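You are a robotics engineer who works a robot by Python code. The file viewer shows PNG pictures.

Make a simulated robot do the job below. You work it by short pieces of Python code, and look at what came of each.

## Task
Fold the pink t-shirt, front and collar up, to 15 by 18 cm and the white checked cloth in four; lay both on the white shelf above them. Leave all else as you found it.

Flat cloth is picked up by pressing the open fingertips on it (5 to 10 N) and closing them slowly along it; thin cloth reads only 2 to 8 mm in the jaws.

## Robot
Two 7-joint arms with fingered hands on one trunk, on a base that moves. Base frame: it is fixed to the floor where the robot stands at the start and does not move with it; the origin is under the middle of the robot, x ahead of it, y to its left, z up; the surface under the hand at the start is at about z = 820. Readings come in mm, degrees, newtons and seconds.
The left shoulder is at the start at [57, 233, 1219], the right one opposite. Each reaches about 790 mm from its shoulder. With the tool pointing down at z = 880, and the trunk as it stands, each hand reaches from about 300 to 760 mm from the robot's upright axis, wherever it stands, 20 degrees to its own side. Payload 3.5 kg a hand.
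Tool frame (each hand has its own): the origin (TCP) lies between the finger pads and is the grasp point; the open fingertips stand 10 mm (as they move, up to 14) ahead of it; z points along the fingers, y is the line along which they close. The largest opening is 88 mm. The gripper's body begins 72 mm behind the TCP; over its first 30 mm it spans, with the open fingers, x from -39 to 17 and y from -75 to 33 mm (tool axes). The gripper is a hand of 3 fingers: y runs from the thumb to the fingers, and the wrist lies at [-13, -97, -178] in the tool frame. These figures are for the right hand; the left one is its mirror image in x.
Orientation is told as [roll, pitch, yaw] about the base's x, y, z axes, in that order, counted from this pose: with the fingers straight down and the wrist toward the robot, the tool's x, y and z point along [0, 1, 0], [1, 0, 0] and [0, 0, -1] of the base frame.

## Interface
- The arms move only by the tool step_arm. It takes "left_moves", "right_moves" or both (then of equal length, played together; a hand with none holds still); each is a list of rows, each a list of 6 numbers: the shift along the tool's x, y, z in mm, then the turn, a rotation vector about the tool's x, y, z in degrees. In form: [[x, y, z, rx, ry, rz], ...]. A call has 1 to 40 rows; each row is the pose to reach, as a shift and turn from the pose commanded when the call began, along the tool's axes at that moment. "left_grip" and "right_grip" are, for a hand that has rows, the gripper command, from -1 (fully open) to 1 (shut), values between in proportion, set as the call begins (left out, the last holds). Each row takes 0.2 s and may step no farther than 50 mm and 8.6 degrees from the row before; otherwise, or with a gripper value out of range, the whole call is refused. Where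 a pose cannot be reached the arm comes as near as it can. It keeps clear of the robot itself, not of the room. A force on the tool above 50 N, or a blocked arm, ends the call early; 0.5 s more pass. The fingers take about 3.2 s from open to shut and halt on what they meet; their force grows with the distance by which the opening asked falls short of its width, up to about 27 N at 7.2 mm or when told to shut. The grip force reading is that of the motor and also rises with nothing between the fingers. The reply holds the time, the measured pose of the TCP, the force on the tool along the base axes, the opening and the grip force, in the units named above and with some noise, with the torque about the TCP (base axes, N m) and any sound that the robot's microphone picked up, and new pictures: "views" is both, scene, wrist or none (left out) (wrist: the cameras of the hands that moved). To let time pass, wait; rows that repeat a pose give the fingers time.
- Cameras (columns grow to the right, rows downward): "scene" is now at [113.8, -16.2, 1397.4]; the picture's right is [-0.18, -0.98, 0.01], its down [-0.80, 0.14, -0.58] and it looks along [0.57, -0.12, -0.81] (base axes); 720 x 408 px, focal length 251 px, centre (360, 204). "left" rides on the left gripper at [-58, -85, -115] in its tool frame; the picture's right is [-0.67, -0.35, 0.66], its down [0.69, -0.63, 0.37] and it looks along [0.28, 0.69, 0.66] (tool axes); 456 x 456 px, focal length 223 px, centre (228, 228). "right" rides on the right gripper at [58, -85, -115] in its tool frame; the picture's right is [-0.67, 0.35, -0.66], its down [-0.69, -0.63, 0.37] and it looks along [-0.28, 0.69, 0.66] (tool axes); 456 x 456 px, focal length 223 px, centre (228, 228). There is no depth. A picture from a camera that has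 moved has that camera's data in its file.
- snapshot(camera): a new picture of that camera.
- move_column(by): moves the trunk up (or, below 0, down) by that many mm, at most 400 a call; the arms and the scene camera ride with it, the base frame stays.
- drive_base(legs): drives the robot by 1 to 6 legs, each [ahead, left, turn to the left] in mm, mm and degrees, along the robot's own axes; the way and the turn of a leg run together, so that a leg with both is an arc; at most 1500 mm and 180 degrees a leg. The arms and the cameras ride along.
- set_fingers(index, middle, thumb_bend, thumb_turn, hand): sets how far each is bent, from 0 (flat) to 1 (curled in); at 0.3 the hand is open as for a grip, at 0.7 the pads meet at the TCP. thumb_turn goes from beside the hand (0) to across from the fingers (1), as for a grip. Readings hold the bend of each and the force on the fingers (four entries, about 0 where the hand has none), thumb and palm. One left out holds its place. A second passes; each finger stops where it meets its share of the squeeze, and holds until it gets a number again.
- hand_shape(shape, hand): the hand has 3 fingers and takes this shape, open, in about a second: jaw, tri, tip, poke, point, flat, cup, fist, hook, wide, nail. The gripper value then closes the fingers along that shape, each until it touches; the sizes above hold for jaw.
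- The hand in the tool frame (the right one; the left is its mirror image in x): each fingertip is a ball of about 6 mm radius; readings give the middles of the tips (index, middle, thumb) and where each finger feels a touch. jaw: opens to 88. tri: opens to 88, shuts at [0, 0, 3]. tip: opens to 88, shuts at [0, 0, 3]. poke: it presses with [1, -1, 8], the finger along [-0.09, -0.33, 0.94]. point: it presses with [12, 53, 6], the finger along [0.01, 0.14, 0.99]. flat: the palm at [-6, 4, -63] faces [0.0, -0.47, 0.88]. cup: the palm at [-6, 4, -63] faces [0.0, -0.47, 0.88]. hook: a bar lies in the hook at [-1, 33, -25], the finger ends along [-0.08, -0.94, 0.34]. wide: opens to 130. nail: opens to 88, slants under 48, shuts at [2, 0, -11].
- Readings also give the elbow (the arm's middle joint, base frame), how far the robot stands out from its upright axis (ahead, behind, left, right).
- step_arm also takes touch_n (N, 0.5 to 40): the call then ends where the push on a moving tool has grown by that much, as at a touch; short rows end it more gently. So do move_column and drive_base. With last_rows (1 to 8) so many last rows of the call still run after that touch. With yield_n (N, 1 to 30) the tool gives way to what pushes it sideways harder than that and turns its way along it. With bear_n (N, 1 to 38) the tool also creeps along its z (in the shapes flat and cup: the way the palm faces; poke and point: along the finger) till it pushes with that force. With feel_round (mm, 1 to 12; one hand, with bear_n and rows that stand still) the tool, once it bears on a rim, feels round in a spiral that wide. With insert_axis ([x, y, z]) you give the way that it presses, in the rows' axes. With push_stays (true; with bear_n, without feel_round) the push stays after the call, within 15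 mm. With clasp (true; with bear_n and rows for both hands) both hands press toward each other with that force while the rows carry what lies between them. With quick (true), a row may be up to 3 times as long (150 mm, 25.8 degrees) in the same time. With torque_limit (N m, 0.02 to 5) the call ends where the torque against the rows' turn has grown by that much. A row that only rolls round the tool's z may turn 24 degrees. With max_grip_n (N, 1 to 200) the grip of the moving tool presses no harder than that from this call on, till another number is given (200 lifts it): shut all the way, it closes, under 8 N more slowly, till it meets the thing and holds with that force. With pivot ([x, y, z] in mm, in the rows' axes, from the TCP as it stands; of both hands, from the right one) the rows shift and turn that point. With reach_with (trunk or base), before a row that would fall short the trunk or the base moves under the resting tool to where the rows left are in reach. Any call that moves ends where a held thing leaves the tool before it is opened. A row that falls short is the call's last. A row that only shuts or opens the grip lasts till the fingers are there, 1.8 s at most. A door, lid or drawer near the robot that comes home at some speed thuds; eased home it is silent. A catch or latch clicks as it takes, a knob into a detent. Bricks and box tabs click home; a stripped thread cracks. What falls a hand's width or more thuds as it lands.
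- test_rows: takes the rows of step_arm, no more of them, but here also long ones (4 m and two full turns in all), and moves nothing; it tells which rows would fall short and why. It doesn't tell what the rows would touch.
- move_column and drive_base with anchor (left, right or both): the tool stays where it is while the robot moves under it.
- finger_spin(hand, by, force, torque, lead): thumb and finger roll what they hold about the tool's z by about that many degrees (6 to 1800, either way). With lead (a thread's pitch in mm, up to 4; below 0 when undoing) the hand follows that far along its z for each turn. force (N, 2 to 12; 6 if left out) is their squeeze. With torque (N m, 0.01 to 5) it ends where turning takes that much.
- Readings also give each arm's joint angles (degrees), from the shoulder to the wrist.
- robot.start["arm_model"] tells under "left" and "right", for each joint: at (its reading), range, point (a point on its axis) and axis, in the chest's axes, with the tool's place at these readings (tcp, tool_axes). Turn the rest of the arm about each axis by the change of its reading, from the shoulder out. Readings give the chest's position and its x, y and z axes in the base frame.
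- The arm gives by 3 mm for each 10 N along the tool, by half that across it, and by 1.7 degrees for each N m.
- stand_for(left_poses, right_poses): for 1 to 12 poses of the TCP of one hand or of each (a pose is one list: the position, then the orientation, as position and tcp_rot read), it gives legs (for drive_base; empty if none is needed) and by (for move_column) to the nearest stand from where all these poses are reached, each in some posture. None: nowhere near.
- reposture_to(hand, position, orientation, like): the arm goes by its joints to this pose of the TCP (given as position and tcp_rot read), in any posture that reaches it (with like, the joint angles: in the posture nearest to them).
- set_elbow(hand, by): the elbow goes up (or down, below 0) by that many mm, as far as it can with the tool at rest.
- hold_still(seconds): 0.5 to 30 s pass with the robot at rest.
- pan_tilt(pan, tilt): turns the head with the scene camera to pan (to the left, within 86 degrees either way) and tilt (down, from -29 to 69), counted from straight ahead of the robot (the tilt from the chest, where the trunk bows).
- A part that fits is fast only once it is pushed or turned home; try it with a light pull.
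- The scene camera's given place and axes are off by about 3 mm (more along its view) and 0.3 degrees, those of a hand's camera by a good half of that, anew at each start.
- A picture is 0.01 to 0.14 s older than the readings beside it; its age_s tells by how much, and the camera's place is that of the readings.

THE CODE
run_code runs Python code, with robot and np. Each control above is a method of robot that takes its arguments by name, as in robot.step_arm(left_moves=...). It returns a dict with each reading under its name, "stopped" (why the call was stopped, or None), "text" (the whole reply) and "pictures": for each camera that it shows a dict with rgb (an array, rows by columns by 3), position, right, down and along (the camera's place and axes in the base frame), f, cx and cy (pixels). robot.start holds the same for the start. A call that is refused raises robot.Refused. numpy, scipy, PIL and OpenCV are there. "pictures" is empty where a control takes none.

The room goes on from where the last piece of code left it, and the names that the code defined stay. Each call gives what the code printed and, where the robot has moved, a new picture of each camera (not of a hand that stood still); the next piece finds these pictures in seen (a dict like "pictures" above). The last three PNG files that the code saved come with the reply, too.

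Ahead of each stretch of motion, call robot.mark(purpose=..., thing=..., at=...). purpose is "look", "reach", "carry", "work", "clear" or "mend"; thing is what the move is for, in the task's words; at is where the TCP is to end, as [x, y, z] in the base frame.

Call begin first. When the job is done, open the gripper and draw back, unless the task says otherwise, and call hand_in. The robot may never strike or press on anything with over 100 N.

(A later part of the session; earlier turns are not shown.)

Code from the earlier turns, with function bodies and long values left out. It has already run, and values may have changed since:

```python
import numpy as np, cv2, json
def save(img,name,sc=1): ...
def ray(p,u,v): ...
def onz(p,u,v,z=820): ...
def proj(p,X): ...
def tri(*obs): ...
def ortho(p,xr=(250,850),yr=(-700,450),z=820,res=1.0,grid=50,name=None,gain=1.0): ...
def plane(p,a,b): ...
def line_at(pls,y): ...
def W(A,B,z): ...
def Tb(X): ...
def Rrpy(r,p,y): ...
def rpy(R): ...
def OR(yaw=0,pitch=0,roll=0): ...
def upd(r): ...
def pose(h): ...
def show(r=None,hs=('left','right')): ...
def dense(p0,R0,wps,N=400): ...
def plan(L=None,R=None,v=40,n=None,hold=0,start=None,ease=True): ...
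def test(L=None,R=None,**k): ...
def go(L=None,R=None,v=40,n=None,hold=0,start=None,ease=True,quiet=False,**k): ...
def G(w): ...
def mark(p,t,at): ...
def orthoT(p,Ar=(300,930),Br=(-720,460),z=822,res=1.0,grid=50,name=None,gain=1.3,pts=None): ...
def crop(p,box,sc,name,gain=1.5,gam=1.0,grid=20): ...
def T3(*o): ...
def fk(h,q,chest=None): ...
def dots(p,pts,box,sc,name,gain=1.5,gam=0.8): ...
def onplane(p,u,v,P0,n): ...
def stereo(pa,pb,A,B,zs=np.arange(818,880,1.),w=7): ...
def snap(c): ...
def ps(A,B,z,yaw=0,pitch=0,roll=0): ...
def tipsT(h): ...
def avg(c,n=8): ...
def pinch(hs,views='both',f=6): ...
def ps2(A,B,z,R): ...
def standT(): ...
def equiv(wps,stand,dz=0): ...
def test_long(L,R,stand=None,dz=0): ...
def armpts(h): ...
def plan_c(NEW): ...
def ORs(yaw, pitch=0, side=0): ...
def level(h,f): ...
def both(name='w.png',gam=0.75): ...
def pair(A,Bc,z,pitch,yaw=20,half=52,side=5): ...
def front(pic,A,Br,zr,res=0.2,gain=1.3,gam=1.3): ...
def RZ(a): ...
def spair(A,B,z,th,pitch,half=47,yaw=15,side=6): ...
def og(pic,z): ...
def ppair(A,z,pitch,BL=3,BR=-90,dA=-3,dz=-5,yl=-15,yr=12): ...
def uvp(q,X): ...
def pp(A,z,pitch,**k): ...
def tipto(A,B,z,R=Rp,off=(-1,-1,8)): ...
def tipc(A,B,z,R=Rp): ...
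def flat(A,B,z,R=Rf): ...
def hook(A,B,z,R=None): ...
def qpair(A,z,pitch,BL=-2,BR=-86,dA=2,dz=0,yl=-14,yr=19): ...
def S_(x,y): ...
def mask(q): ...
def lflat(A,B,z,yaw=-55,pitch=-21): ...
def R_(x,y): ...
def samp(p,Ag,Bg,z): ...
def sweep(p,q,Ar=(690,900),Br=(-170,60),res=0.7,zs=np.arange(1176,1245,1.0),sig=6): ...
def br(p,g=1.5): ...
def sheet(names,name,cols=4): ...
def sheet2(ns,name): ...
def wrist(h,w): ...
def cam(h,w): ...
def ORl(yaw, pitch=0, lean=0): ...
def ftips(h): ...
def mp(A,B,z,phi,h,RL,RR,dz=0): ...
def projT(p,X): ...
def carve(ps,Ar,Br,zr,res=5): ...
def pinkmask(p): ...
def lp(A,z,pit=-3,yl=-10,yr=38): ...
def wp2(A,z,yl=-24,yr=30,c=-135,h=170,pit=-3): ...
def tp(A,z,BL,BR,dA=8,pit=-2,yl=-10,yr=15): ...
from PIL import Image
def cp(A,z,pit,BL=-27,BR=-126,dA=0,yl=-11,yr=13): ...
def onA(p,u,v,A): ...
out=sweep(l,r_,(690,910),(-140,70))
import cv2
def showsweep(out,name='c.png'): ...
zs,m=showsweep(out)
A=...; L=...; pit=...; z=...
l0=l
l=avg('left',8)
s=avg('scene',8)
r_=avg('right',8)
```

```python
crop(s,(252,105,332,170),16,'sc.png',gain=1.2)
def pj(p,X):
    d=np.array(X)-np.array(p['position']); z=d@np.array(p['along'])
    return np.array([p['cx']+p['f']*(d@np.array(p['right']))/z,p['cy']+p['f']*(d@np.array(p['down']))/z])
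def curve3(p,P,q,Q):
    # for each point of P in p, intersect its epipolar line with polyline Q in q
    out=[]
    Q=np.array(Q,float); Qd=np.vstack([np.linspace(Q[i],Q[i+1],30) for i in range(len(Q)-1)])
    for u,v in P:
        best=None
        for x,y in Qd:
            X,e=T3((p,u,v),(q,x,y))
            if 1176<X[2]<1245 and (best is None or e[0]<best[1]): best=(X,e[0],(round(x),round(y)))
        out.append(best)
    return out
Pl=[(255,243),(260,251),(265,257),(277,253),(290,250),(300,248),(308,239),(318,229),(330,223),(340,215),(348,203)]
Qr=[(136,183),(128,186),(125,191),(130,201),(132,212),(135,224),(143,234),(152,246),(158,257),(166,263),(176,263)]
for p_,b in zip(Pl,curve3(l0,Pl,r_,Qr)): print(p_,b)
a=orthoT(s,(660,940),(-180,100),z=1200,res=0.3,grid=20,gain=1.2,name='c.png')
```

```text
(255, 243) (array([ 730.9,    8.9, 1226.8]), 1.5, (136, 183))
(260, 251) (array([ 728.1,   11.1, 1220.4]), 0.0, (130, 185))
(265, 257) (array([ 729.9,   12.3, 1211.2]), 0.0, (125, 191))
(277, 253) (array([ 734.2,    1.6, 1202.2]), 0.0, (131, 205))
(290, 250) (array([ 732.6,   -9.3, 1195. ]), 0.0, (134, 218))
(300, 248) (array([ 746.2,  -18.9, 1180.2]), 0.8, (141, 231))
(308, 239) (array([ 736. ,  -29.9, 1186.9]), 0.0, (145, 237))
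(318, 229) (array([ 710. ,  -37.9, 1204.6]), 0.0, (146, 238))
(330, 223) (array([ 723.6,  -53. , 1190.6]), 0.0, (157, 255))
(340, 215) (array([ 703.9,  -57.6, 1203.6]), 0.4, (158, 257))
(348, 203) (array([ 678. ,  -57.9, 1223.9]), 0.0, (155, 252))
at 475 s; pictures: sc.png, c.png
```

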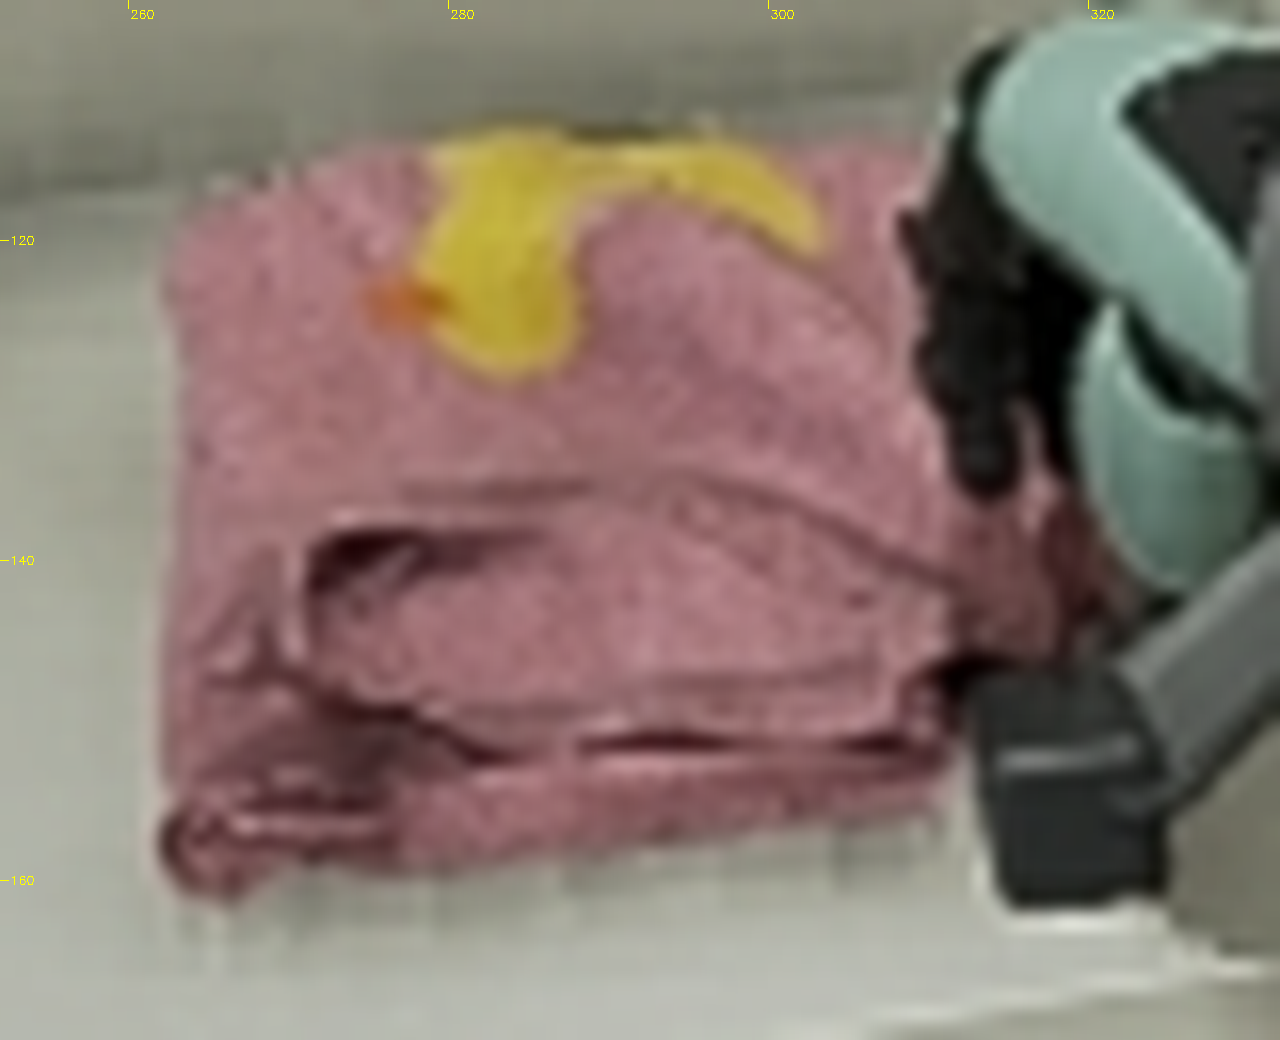

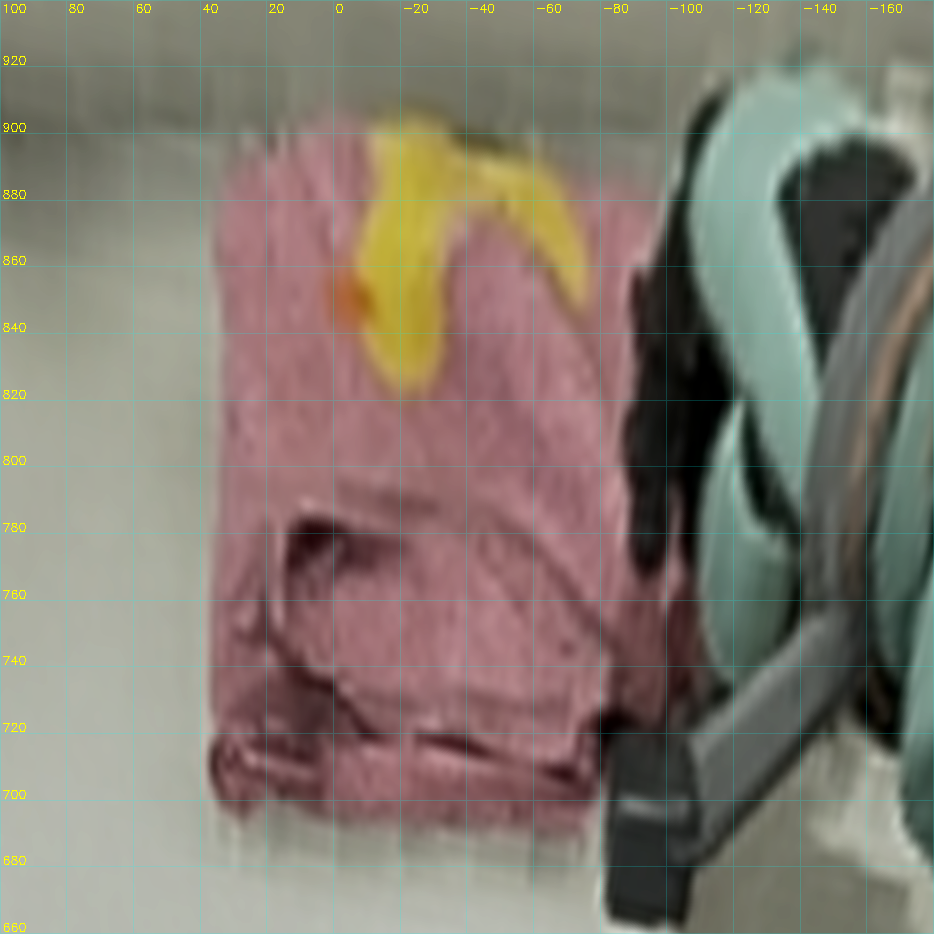

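```python
mark('reach','pink t-shirt',W(735,-32,1208))
L=[(W(790,45,1310),ORl(-11,-14,3)),(W(743,20,1246),ORl(-11,-3,3))]
R=[(W(700,-91,1252),ORl(13,-14,-6)),(W(726,-84,1246),ORl(13,-3,-6))]
t=test(L,R,v=28)
if 'every row' in t['text']:
    r=go(L,R,v=28,left_grip=G(36),right_grip=G(36))
    l=avg('left',6); r_=avg('right',6); s=avg('scene',4)
    both('w.png')
    print(tipsT('left'),tipsT('right'))
```

```text
every row is in reach
left fingertips at the last pose, as now bent (base frame): [[754.0, -75.0, 1244.0], [759.0, -62.0, 1243.0], [723.0, -60.0, 1242.0]]
right fingertips at the last pose, as now bent (base frame): [[729.0, -160.0, 1244.0], [730.0, -173.0, 1243.0], [694.0, -168.0, 1242.0]]
t 477.0 stopped: None
left T [ 742.7   20.4 1244.5] rpy [ -3.  -3. -11.] F [-0.8, -0.1, 2.1] w 34.7 gf 0.0 ff [0.0, 0.0, 0.1, 0.1, 0.0, 0.0] elb [ 454.   234.7 1282. ] q [  62.   27.  -26.   81.   68. -105.   66.]
right T [ 726.2  -83.1 1246.2] rpy [ 5.6 -2.8 13. ] F [-0.7, -1.4, -1.7] w 34.0 gf 0.2 ff [0.1, 0.0, 0.0, 0.0, 0.0, 0.0] elb [ 432.3 -325.5 1324. ] q [ 74.  20. -41.  71.  72. -91.  64.]
[[ 765.5   10.3 1242. ]
 [ 768.3   24.4 1242.9]
 [ 718.    24.8 1240.3]] [[ 748.   -72.3 1245.6]
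 [ 752.2  -85.7 1243.9]
 [ 702.7  -87.6 1242. ]]
at 477 s; pictures: scene, right, left, w.png
```

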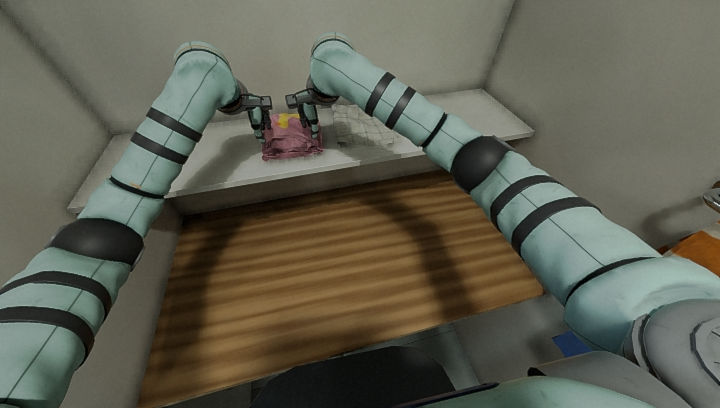

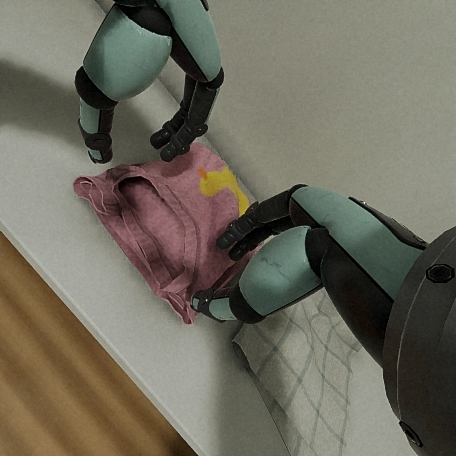

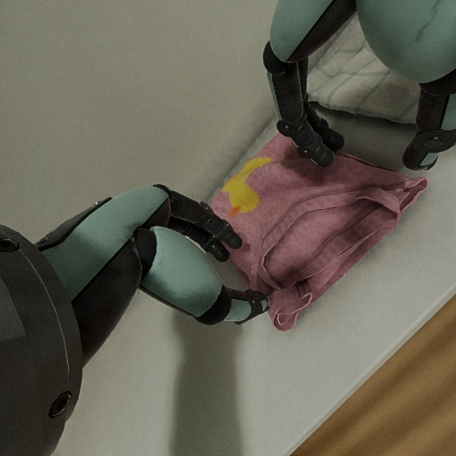

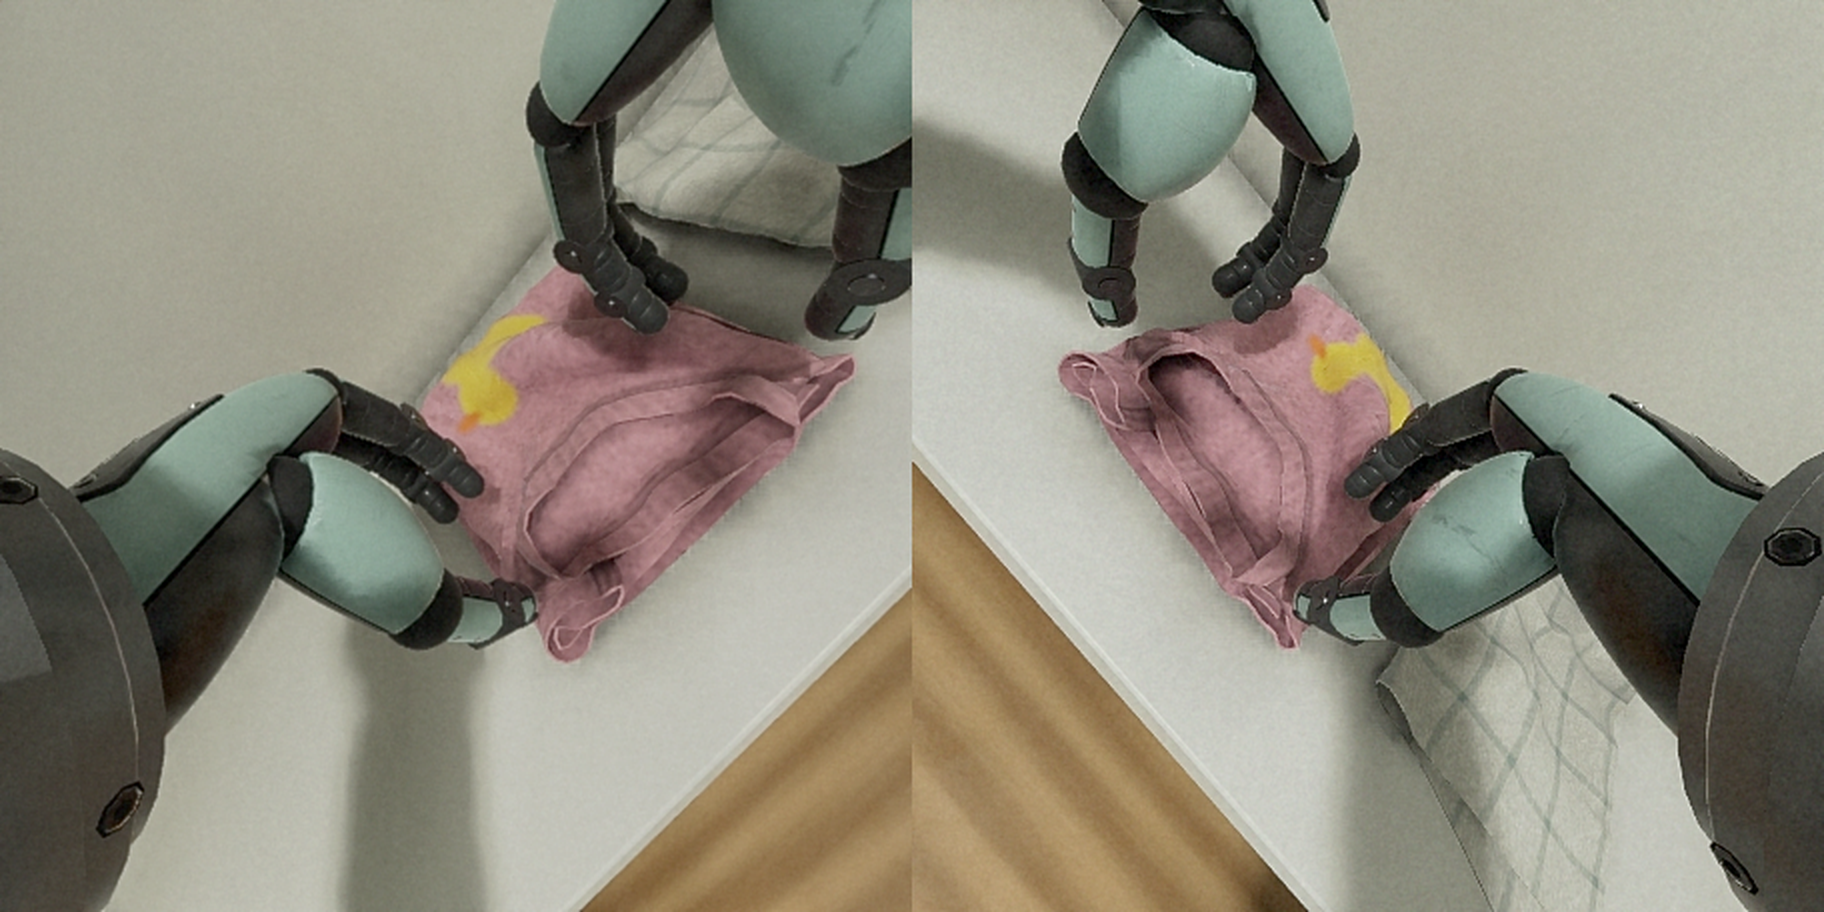

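```python
crop(l,(200,125,440,340),5,'a.png',gain=1.8,gam=0.9)
crop(r_,(65,135,275,335),5.5,'b.png',gain=1.7,gam=0.9)
a=orthoT(l,(680,900),(-140,70),z=1203,res=0.3,grid=20,gain=1.6)
b=orthoT(r_,(680,900),(-140,70),z=1203,res=0.3,grid=20,gain=1.6)
print(type(a))
try: Image.fromarray(np.hstack([np.array(a),np.array(b)]).astype(np.uint8)).save('c.png')
except Exception as e: print(e)
```

```text
<class 'numpy.ndarray'>
at 477 s; pictures: a.png, b.png, c.png
```

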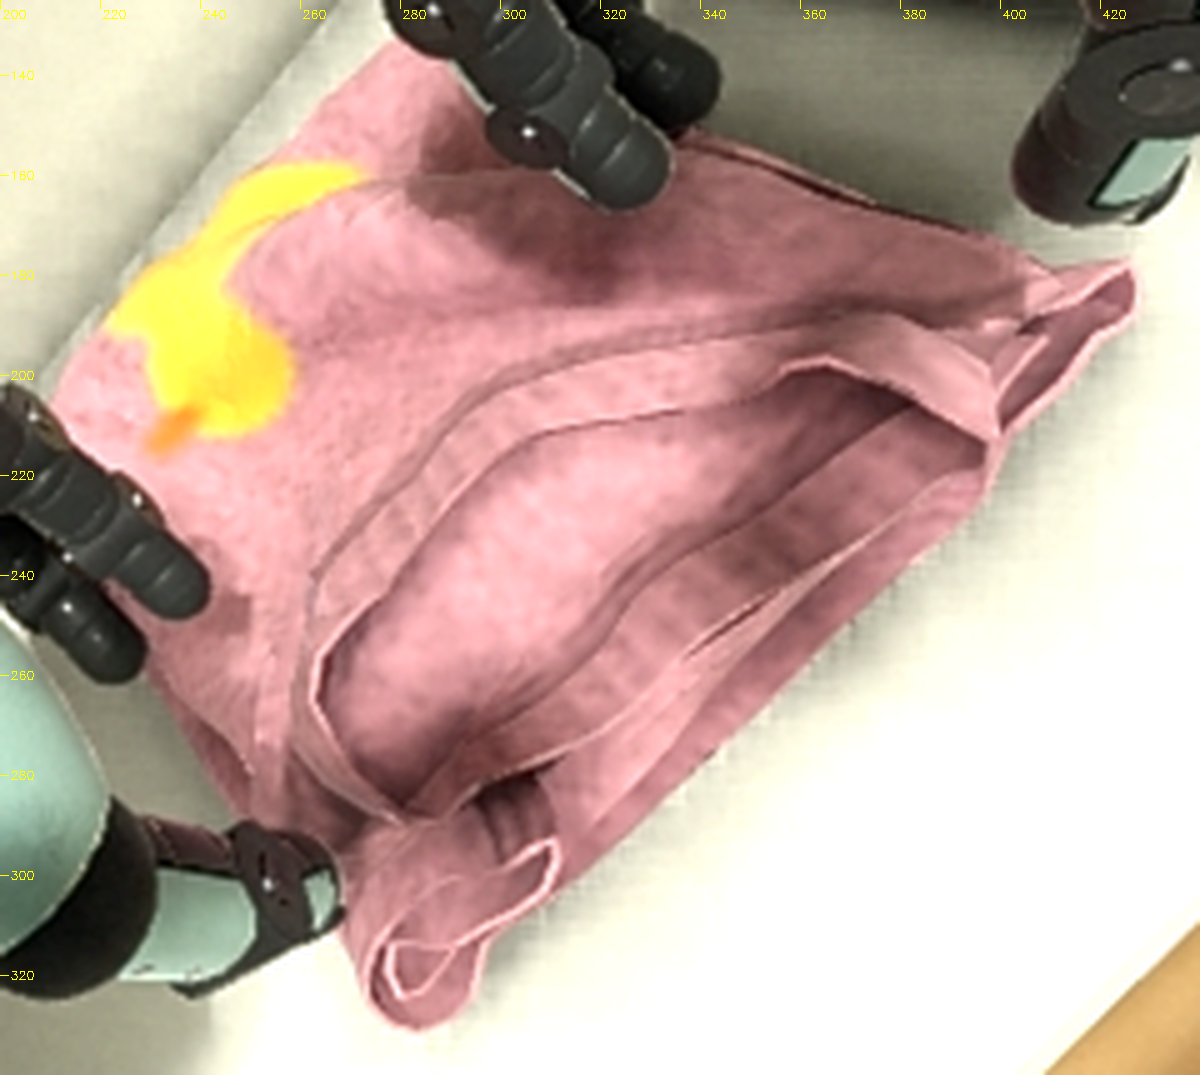

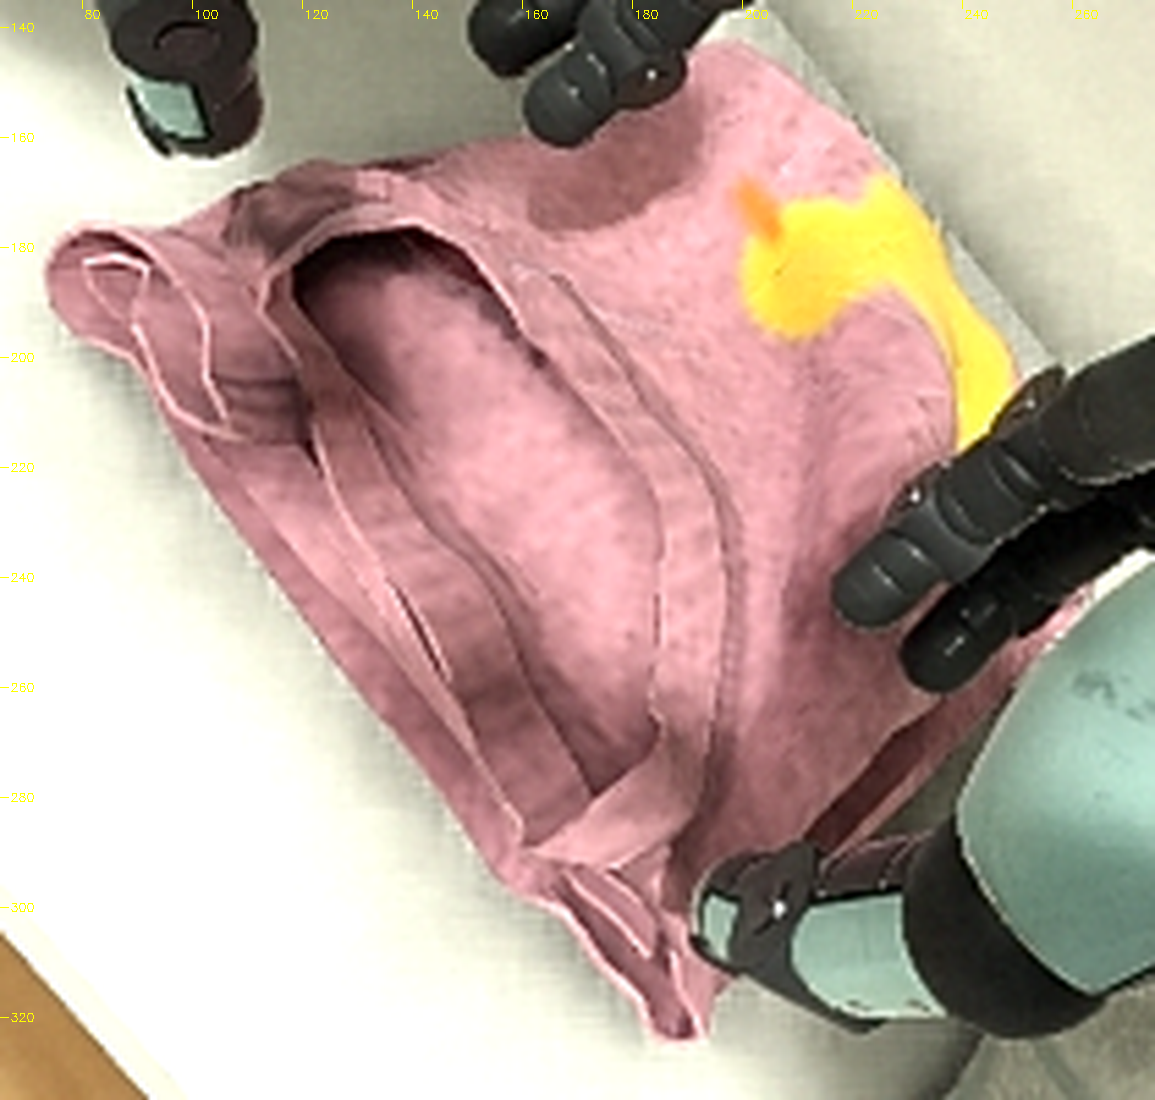

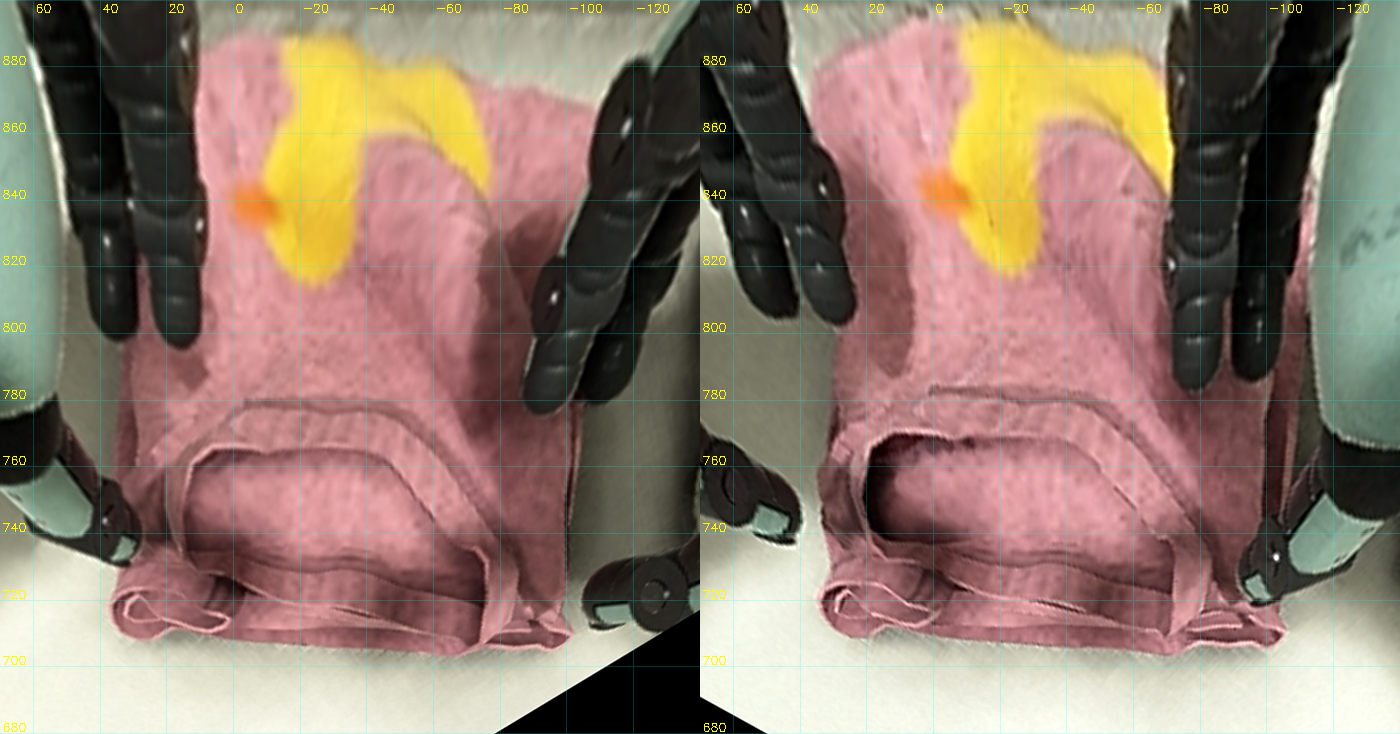

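```python
for n,a,b in (('Ltip',(284,288),(112,191)),('L flap end',(311,293),(106,212)),('L flap loop',(277,315),(80.5,183)),('L hem top',(281,307),(94,180)),('L collar top',(263,264),(129,177)),('L collar top2',(264,256),(141,176)),
 ('Rtip',(399,212),(161,289)),('R collar top',(365,197),(184,269)),('R sh',(390,191),(183,293)),('R hem',(426,179),(191,323)),('R flap',(409,192),(183,308)),('beak',(230,215),(200,168)),('front collar',(305,213),(184,222)),('hem L',(284,330),(74,186))):
    print(n,T3((l,)+a,(r_,)+b))
out=sweep(l,r_,(690,900),(-130,60))
zs,m=showsweep(out)
Ag,Bg=out[0],out[1]
print('B   ',np.round(Bg[0,::14]).astype(int))
for i in range(0,zs.shape[0],14): print(int(Ag[i,0]),np.round(zs[i,::14]-1180).astype(int))
```

```text
Ltip (array([ 727.6,   11.3, 1210.4]), [0.1, 0.1])
L flap end (array([ 715. ,    0.8, 1203.7]), [1.1, 1.1])
L flap loop (array([ 721.1,   31.3, 1199.3]), [2.4, 2.4])
L hem top (array([ 716.7,   20.2, 1217.7]), [0.7, 0.7])
L collar top (array([ 733.7,    6.4, 1234.1]), [3.1, 3.1])
L collar top2 (array([ 736.7,    1.6, 1238.2]), [1.1, 1.1])
Rtip (array([ 701.2,  -68.8, 1218.7]), [0.2, 0.2])
R collar top (array([ 722.7,  -69.1, 1220.8]), [1.0, 1.0])
R sh (array([ 718. ,  -83.3, 1208.5]), [0.2, 0.2])
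R hem (array([ 713.9, -106.6, 1193.4]), [0.8, 0.8])
R flap (array([ 715.1,  -92.9, 1196.8]), [1.0, 1.0])
beak (array([ 827.1,   -0.8, 1214.4]), [0.8, 0.8])
front collar (array([ 748.7,  -40.8, 1224. ]), [1.7, 1.7])
hem L (array([ 719.5,   38.1, 1185.2]), [0.8, 0.8])
B    [  60   50   40   31   21   11    1   -9  -18  -28  -38  -48  -58  -67
  -77  -87  -97 -107 -116 -126]
900 [62 52 25 33 55 39 32 29 31 30 32 27 27 39 55 59 19  1 18 23]
890 [47 48 25  7 58 61 36 31 34 33 29 29 28 46 62 60 29 39 31 42]
880 [12 52 28 28 61 63 40 35 38 50 51 34 33 51 56 27 42 41 36 35]
870 [-3 17 32 30 59 29 26 40 42 54 42 40 39 37  5 34 45 43 13 15]
860 [ 5 21 21 31 60 64 36 44 47 56 47 46 45 41 10 64 62 47 24 31]
850 [30 25 25 34 62 64 40 18 42 58 52 51 51 45 30 -2 -4 37 36 31]
841 [33  4 -1 -1 64 12 34 24 45 44 -4 59 58 36 60  2 17 43 38  3]
831 [54  3  5  2  6 12 22 30 42 45 64 62 63 39 64 -4 50 44  0 21]
821 [53 57 36 37  1  7 25 24 31 45 43 64 28 26 48 10 57 -4  6 23]
811 [36 60 40 44 48 11 48 40 24 47 46 48 30 26 51 50 49 61 -1 56]
801 [47 44 39 13 54 14  1 43 26  9 40 46 -3 41 55 55 54 37  4 61]
792 [53 54 15 19 42 63 24 27 28 55 63 20 47 39  3 53 28 58 43 23]
782 [63 64 63 16 20 28 29 30 60 31 31  6  9  9  4  2  2 -4 40 29]
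772 [38 20 18 64 64 32 64 49 47 37 -4 37 19 15  9 28 45 46 40 36]
762 [40 46 25 61  7 33 63 -4 -4 47 45  0 21 17 15 34 28 52 43  1]
752 [64 64 60 64 64 17 22 52 22 56 56 12  8 18 16 12 27 52 12 -4]
743 [-4 -4 64 58 45 36 34 57 57 63 64 18 16 13 20 21 25 14 19  8]
733 [-2  8 12 56 53 37 41 58 59 64 29 30 24 56 24 24 32 28 33 28]
723 [18 15 23 30 56 31 46 59 62 64 41 19 33 63 29 26 35 48 43 -4]
713 [40 37 42 47 -4 -4 -4 64 20 21 10  6 -4 36 33 34 40 13  5 -1]
703 [44 45 51 58 15 17  8 28 31 28 26 -4  3  1 11  1  4 21 19 -4]
694 [48 50 56 29 32 36 37 41 38 35 31 39 14 24 25 27 33 -4 -4 -4]
at 477 s; pictures: c.png
```

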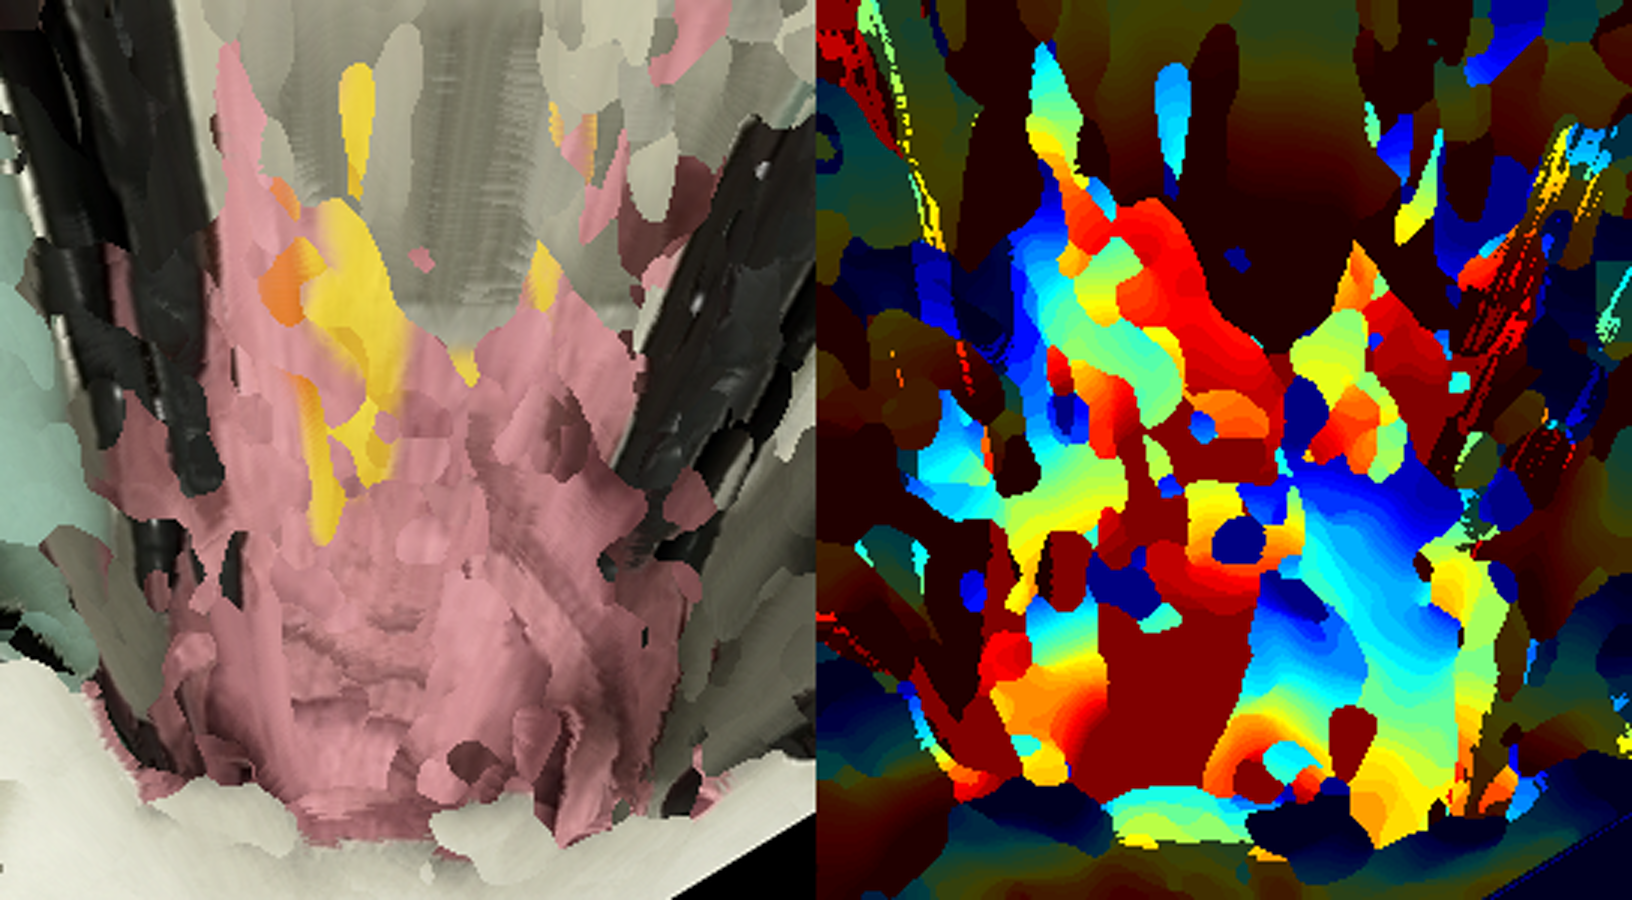

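```python
L=[(W(741,15,1215),ORl(-11,4,3))]
R=[(W(719,-75,1210),ORl(13,4,-6))]
# camera clearance between the two hands
def campos(p,R_,h): return p+R_@np.array([-58 if h=='left' else 58,-85,-115])
print(Tb(campos(*L[0],'left')),Tb(campos(*R[0],'right')), Tb(l['position']),Tb(r_['position']))
L=[(W(741,15,1215),ORl(-14,4,5))]
R=[(W(719,-75,1210),ORl(16,4,-8))]
print(Tb(campos(*L[0],'left')),Tb(campos(*R[0],'right')))
t=test(L,R,v=10)
```

```text
[ 655.9  -21.3 1338.5] [ 634.3  -47.7 1336.1] [ 642.8  -13.7 1357.7] [ 627.8  -58.7 1361.9]
[ 655.3  -12.8 1340.3] [ 634.2  -56.2 1337.6]
every row is in reach
left fingertips at the last pose, as now bent (base frame): [[758.0, -84.0, 1211.0], [763.0, -70.0, 1211.0], [714.0, -61.0, 1215.0]]
right fingertips at the last pose, as now bent (base frame): [[729.0, -149.0, 1206.0], [731.0, -162.0, 1204.0], [682.0, -161.0, 1208.0]]
at 477 s; pictures: scene
```

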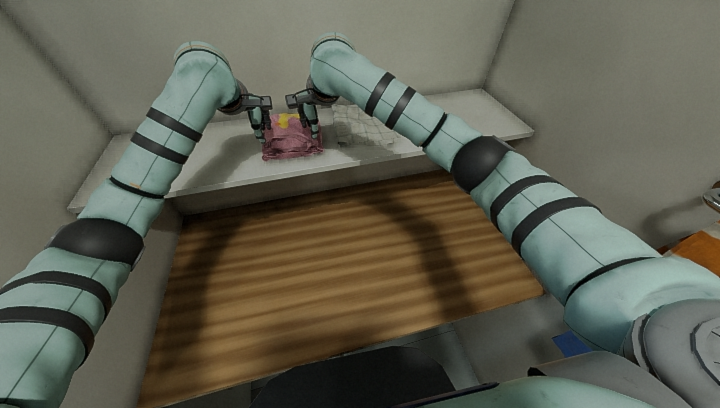

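```python
r=go(L,R,n=5)
print(tipsT('left'),tipsT('right'))
l=avg('left',4); r_=avg('right',4)
both('w0.png')
crop(l,(200,125,440,340),5,'a.png',gain=1.8,gam=0.9)
crop(r_,(45,115,275,335),5,'b.png',gain=1.7,gam=0.9)
```

```text
t 478.4 stopped: None
left T [ 741.1   15.4 1215.3] rpy [ -5.    3.8 -14.4] F [-1.9, 1.1, 1.5] w 34.7 gf 0.0 ff [0.0, 0.0, 0.0, 0.0, 0.0, 0.1] elb [ 455.3  223.8 1281. ] q [  63.   25.  -26.   74.   73. -104.   61.]
right T [ 719.3  -75.2 1209.5] rpy [ 8.2  3.7 15.8] F [0.0, -0.7, -1.7] w 34.0 gf 0.0 ff [0.0, 0.0, 0.1, 0.0, 0.0, 0.0] elb [ 430.8 -312.6 1314. ] q [ 73.  17. -41.  65.  77. -91.  59.]
[[ 762.9    4.  1210.1]
 [ 766.6   17.9 1210.5]
 [ 716.4   21.3 1214.1]] [[ 740.3  -63.4 1206.5]
 [ 744.9  -76.5 1204. ]
 [ 695.8  -80.8 1208.1]]
at 478 s; pictures: scene, right, left, w0.png, a.png, b.png
```

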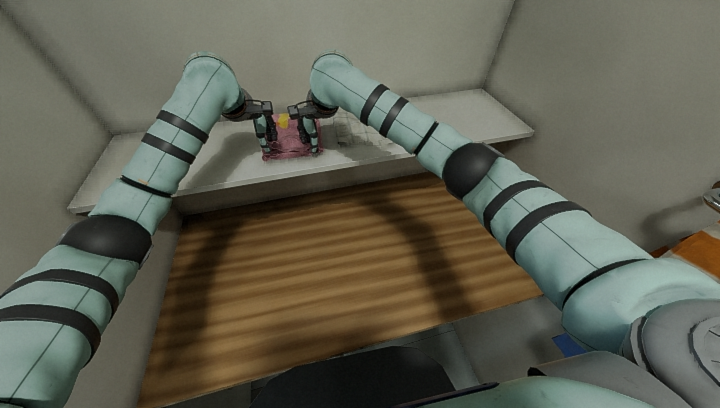

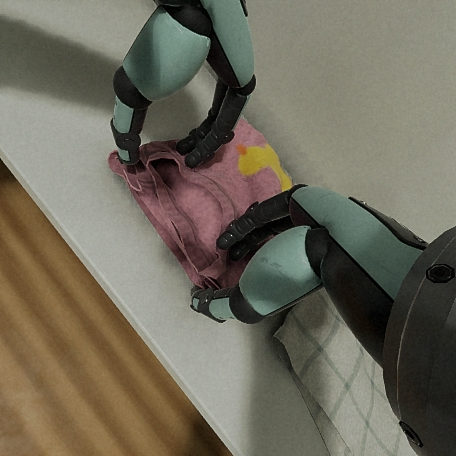

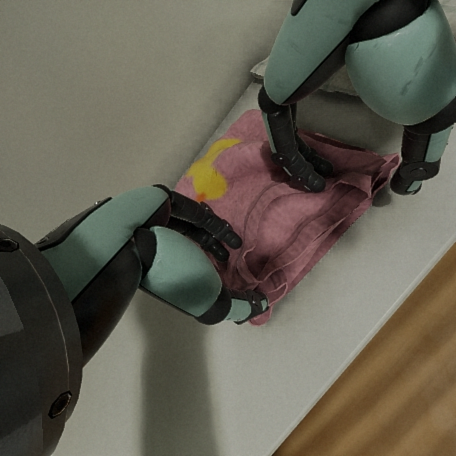

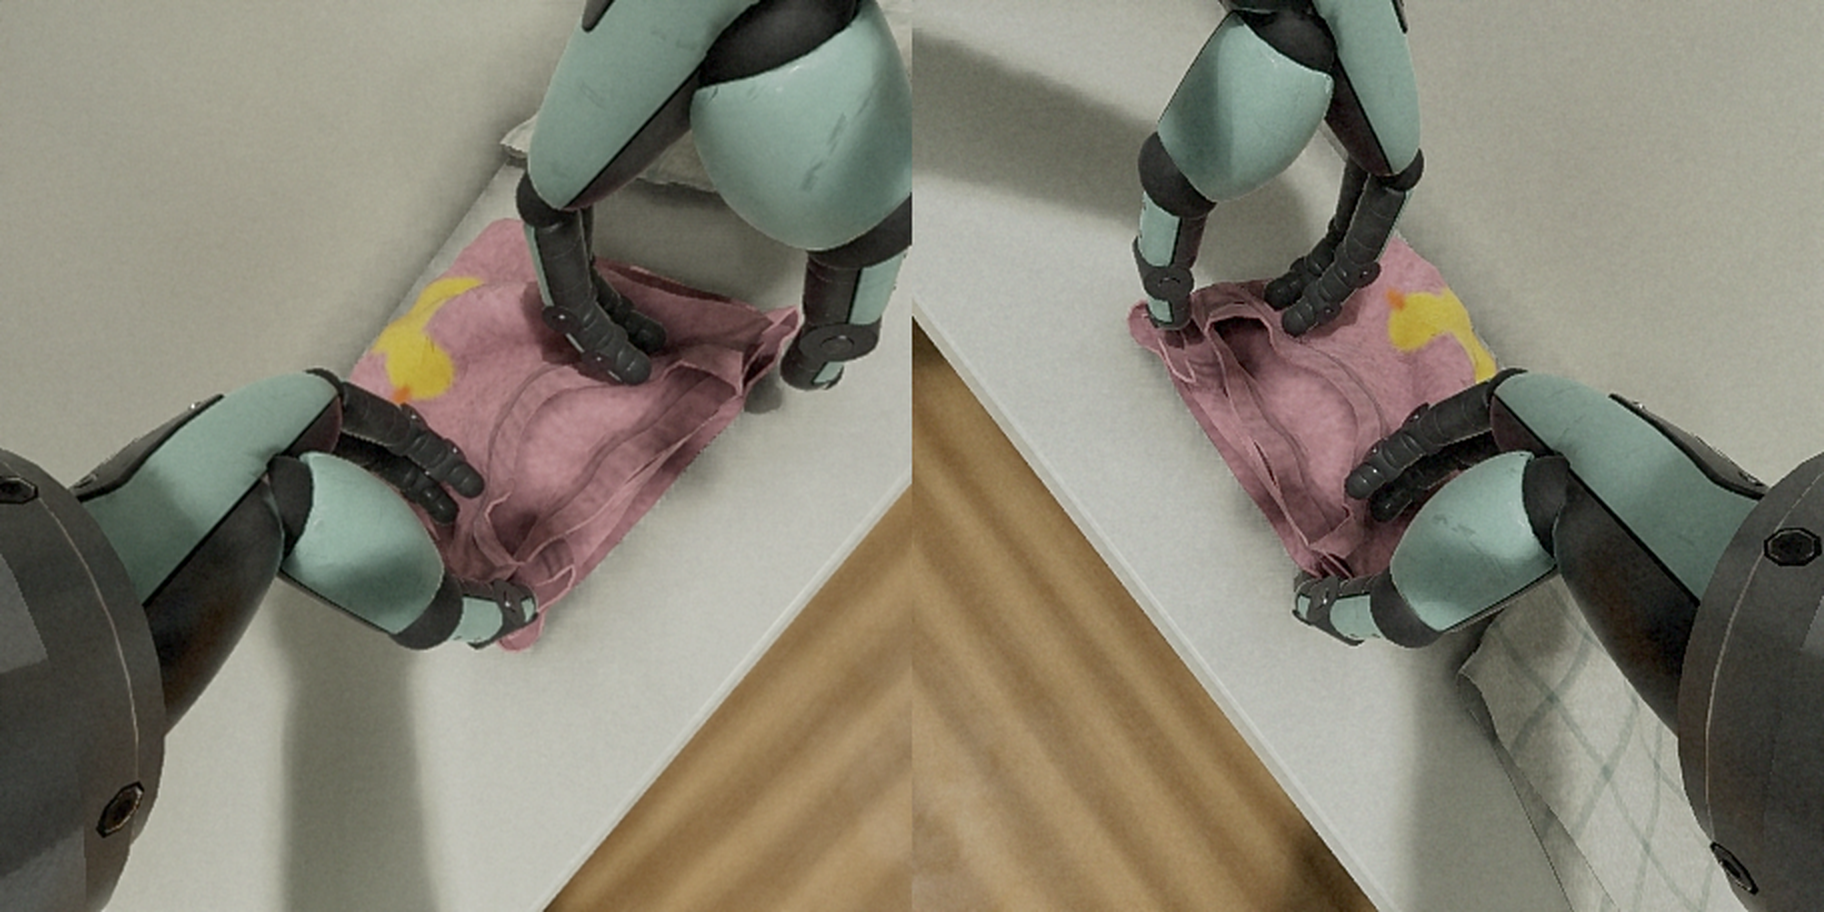

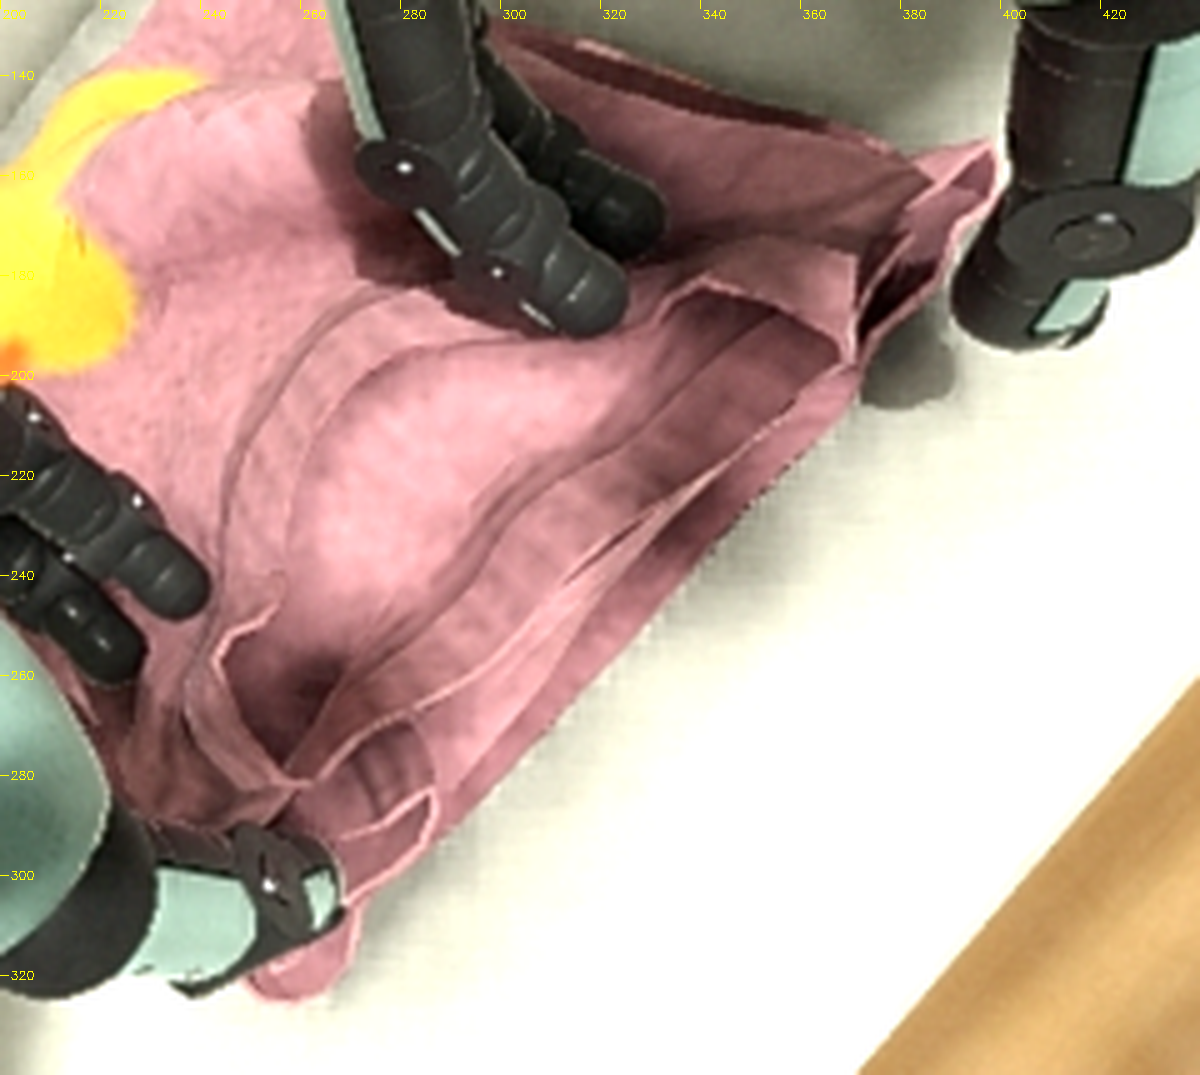

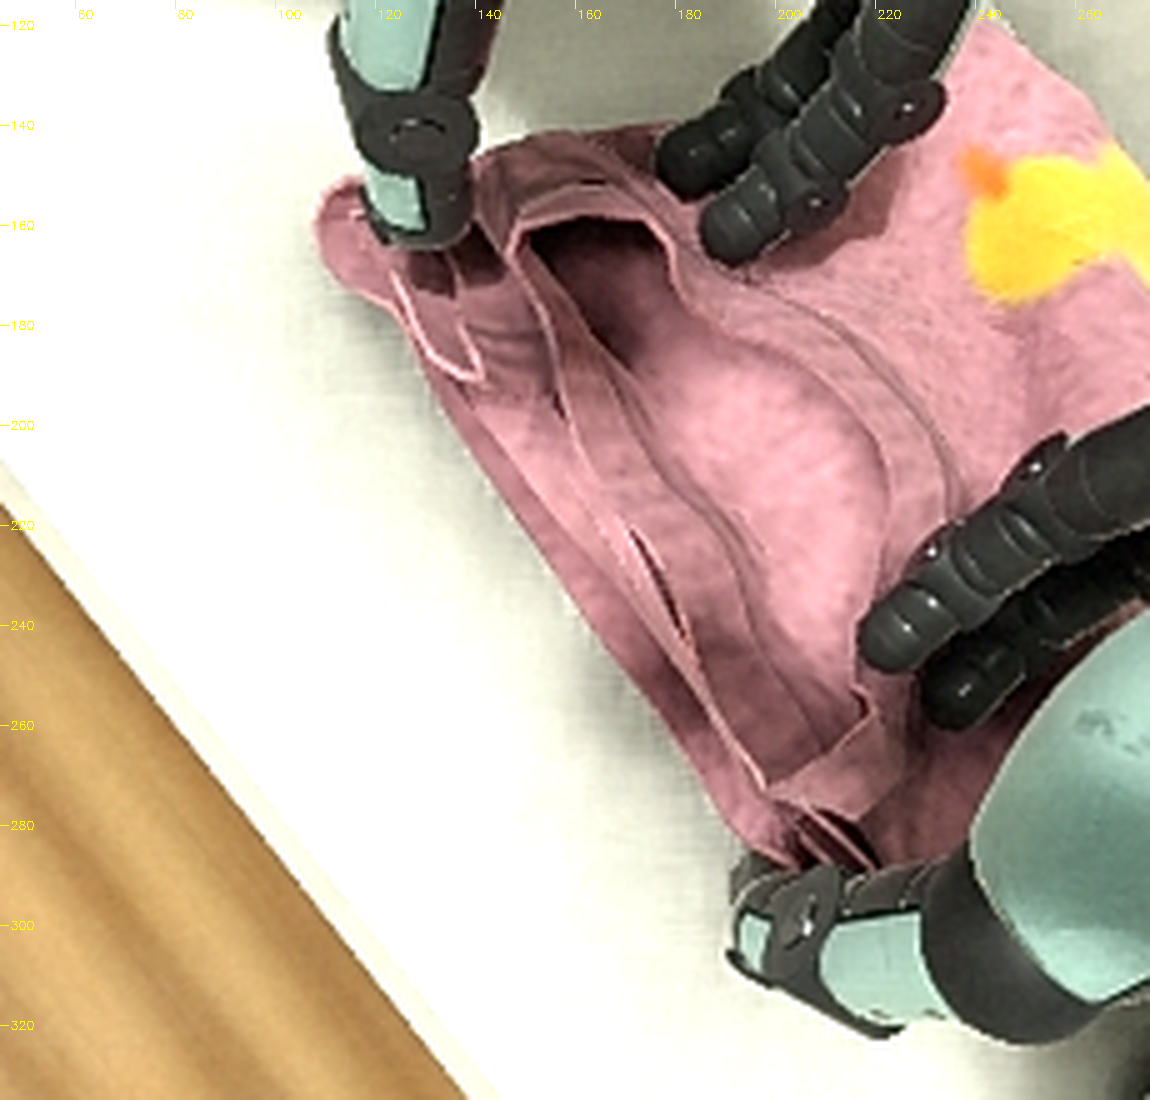

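```python
L=[(W(741,15,1212.5),ORl(-14,4,5))]
R=[(W(719,-75,1208),ORl(16,4,-8))]
r=go(L,R,n=6,hold=3,left_grip=1,right_grip=1)
print(tipsT('left'),tipsT('right'))
l=avg('left',4); r_=avg('right',4)
crop(l,(200,125,440,340),5,'a.png',gain=1.8,gam=0.9)
crop(r_,(65,115,295,335),5,'b.png',gain=1.7,gam=0.9)
```

```text
t 482.1 stopped: None
left T [ 741.5   14.8 1212.9] rpy [ -5.1   4.3 -13.8] F [-0.6, 0.1, 1.5] w 0.0 gf 19.9 ff [0.0, 0.1, 0.0, 0.0, 0.0, 0.0] elb [ 455.4  222.8 1281. ] q [  63.   25.  -26.   73.   73. -105.   61.]
right T [ 719.4  -74.7 1207.9] rpy [ 8.   4.3 16.1] F [-0.2, -0.5, -1.0] w 0.0 gf 20.1 ff [0.1, 0.1, 0.0, 0.0, 0.0, 0.2] elb [ 431.5 -310.5 1315. ] q [ 73.  17. -41.  64.  77. -91.  58.]
[[ 743.7    7.3 1208.7]
 [ 741.6   22.5 1210.5]
 [ 736.2   16.  1209.9]] [[ 719.5  -68.5 1205. ]
 [ 724.4  -79.7 1201.5]
 [ 711.9  -76.1 1204.5]]
at 482 s; pictures: scene, right, left, a.png, b.png
```

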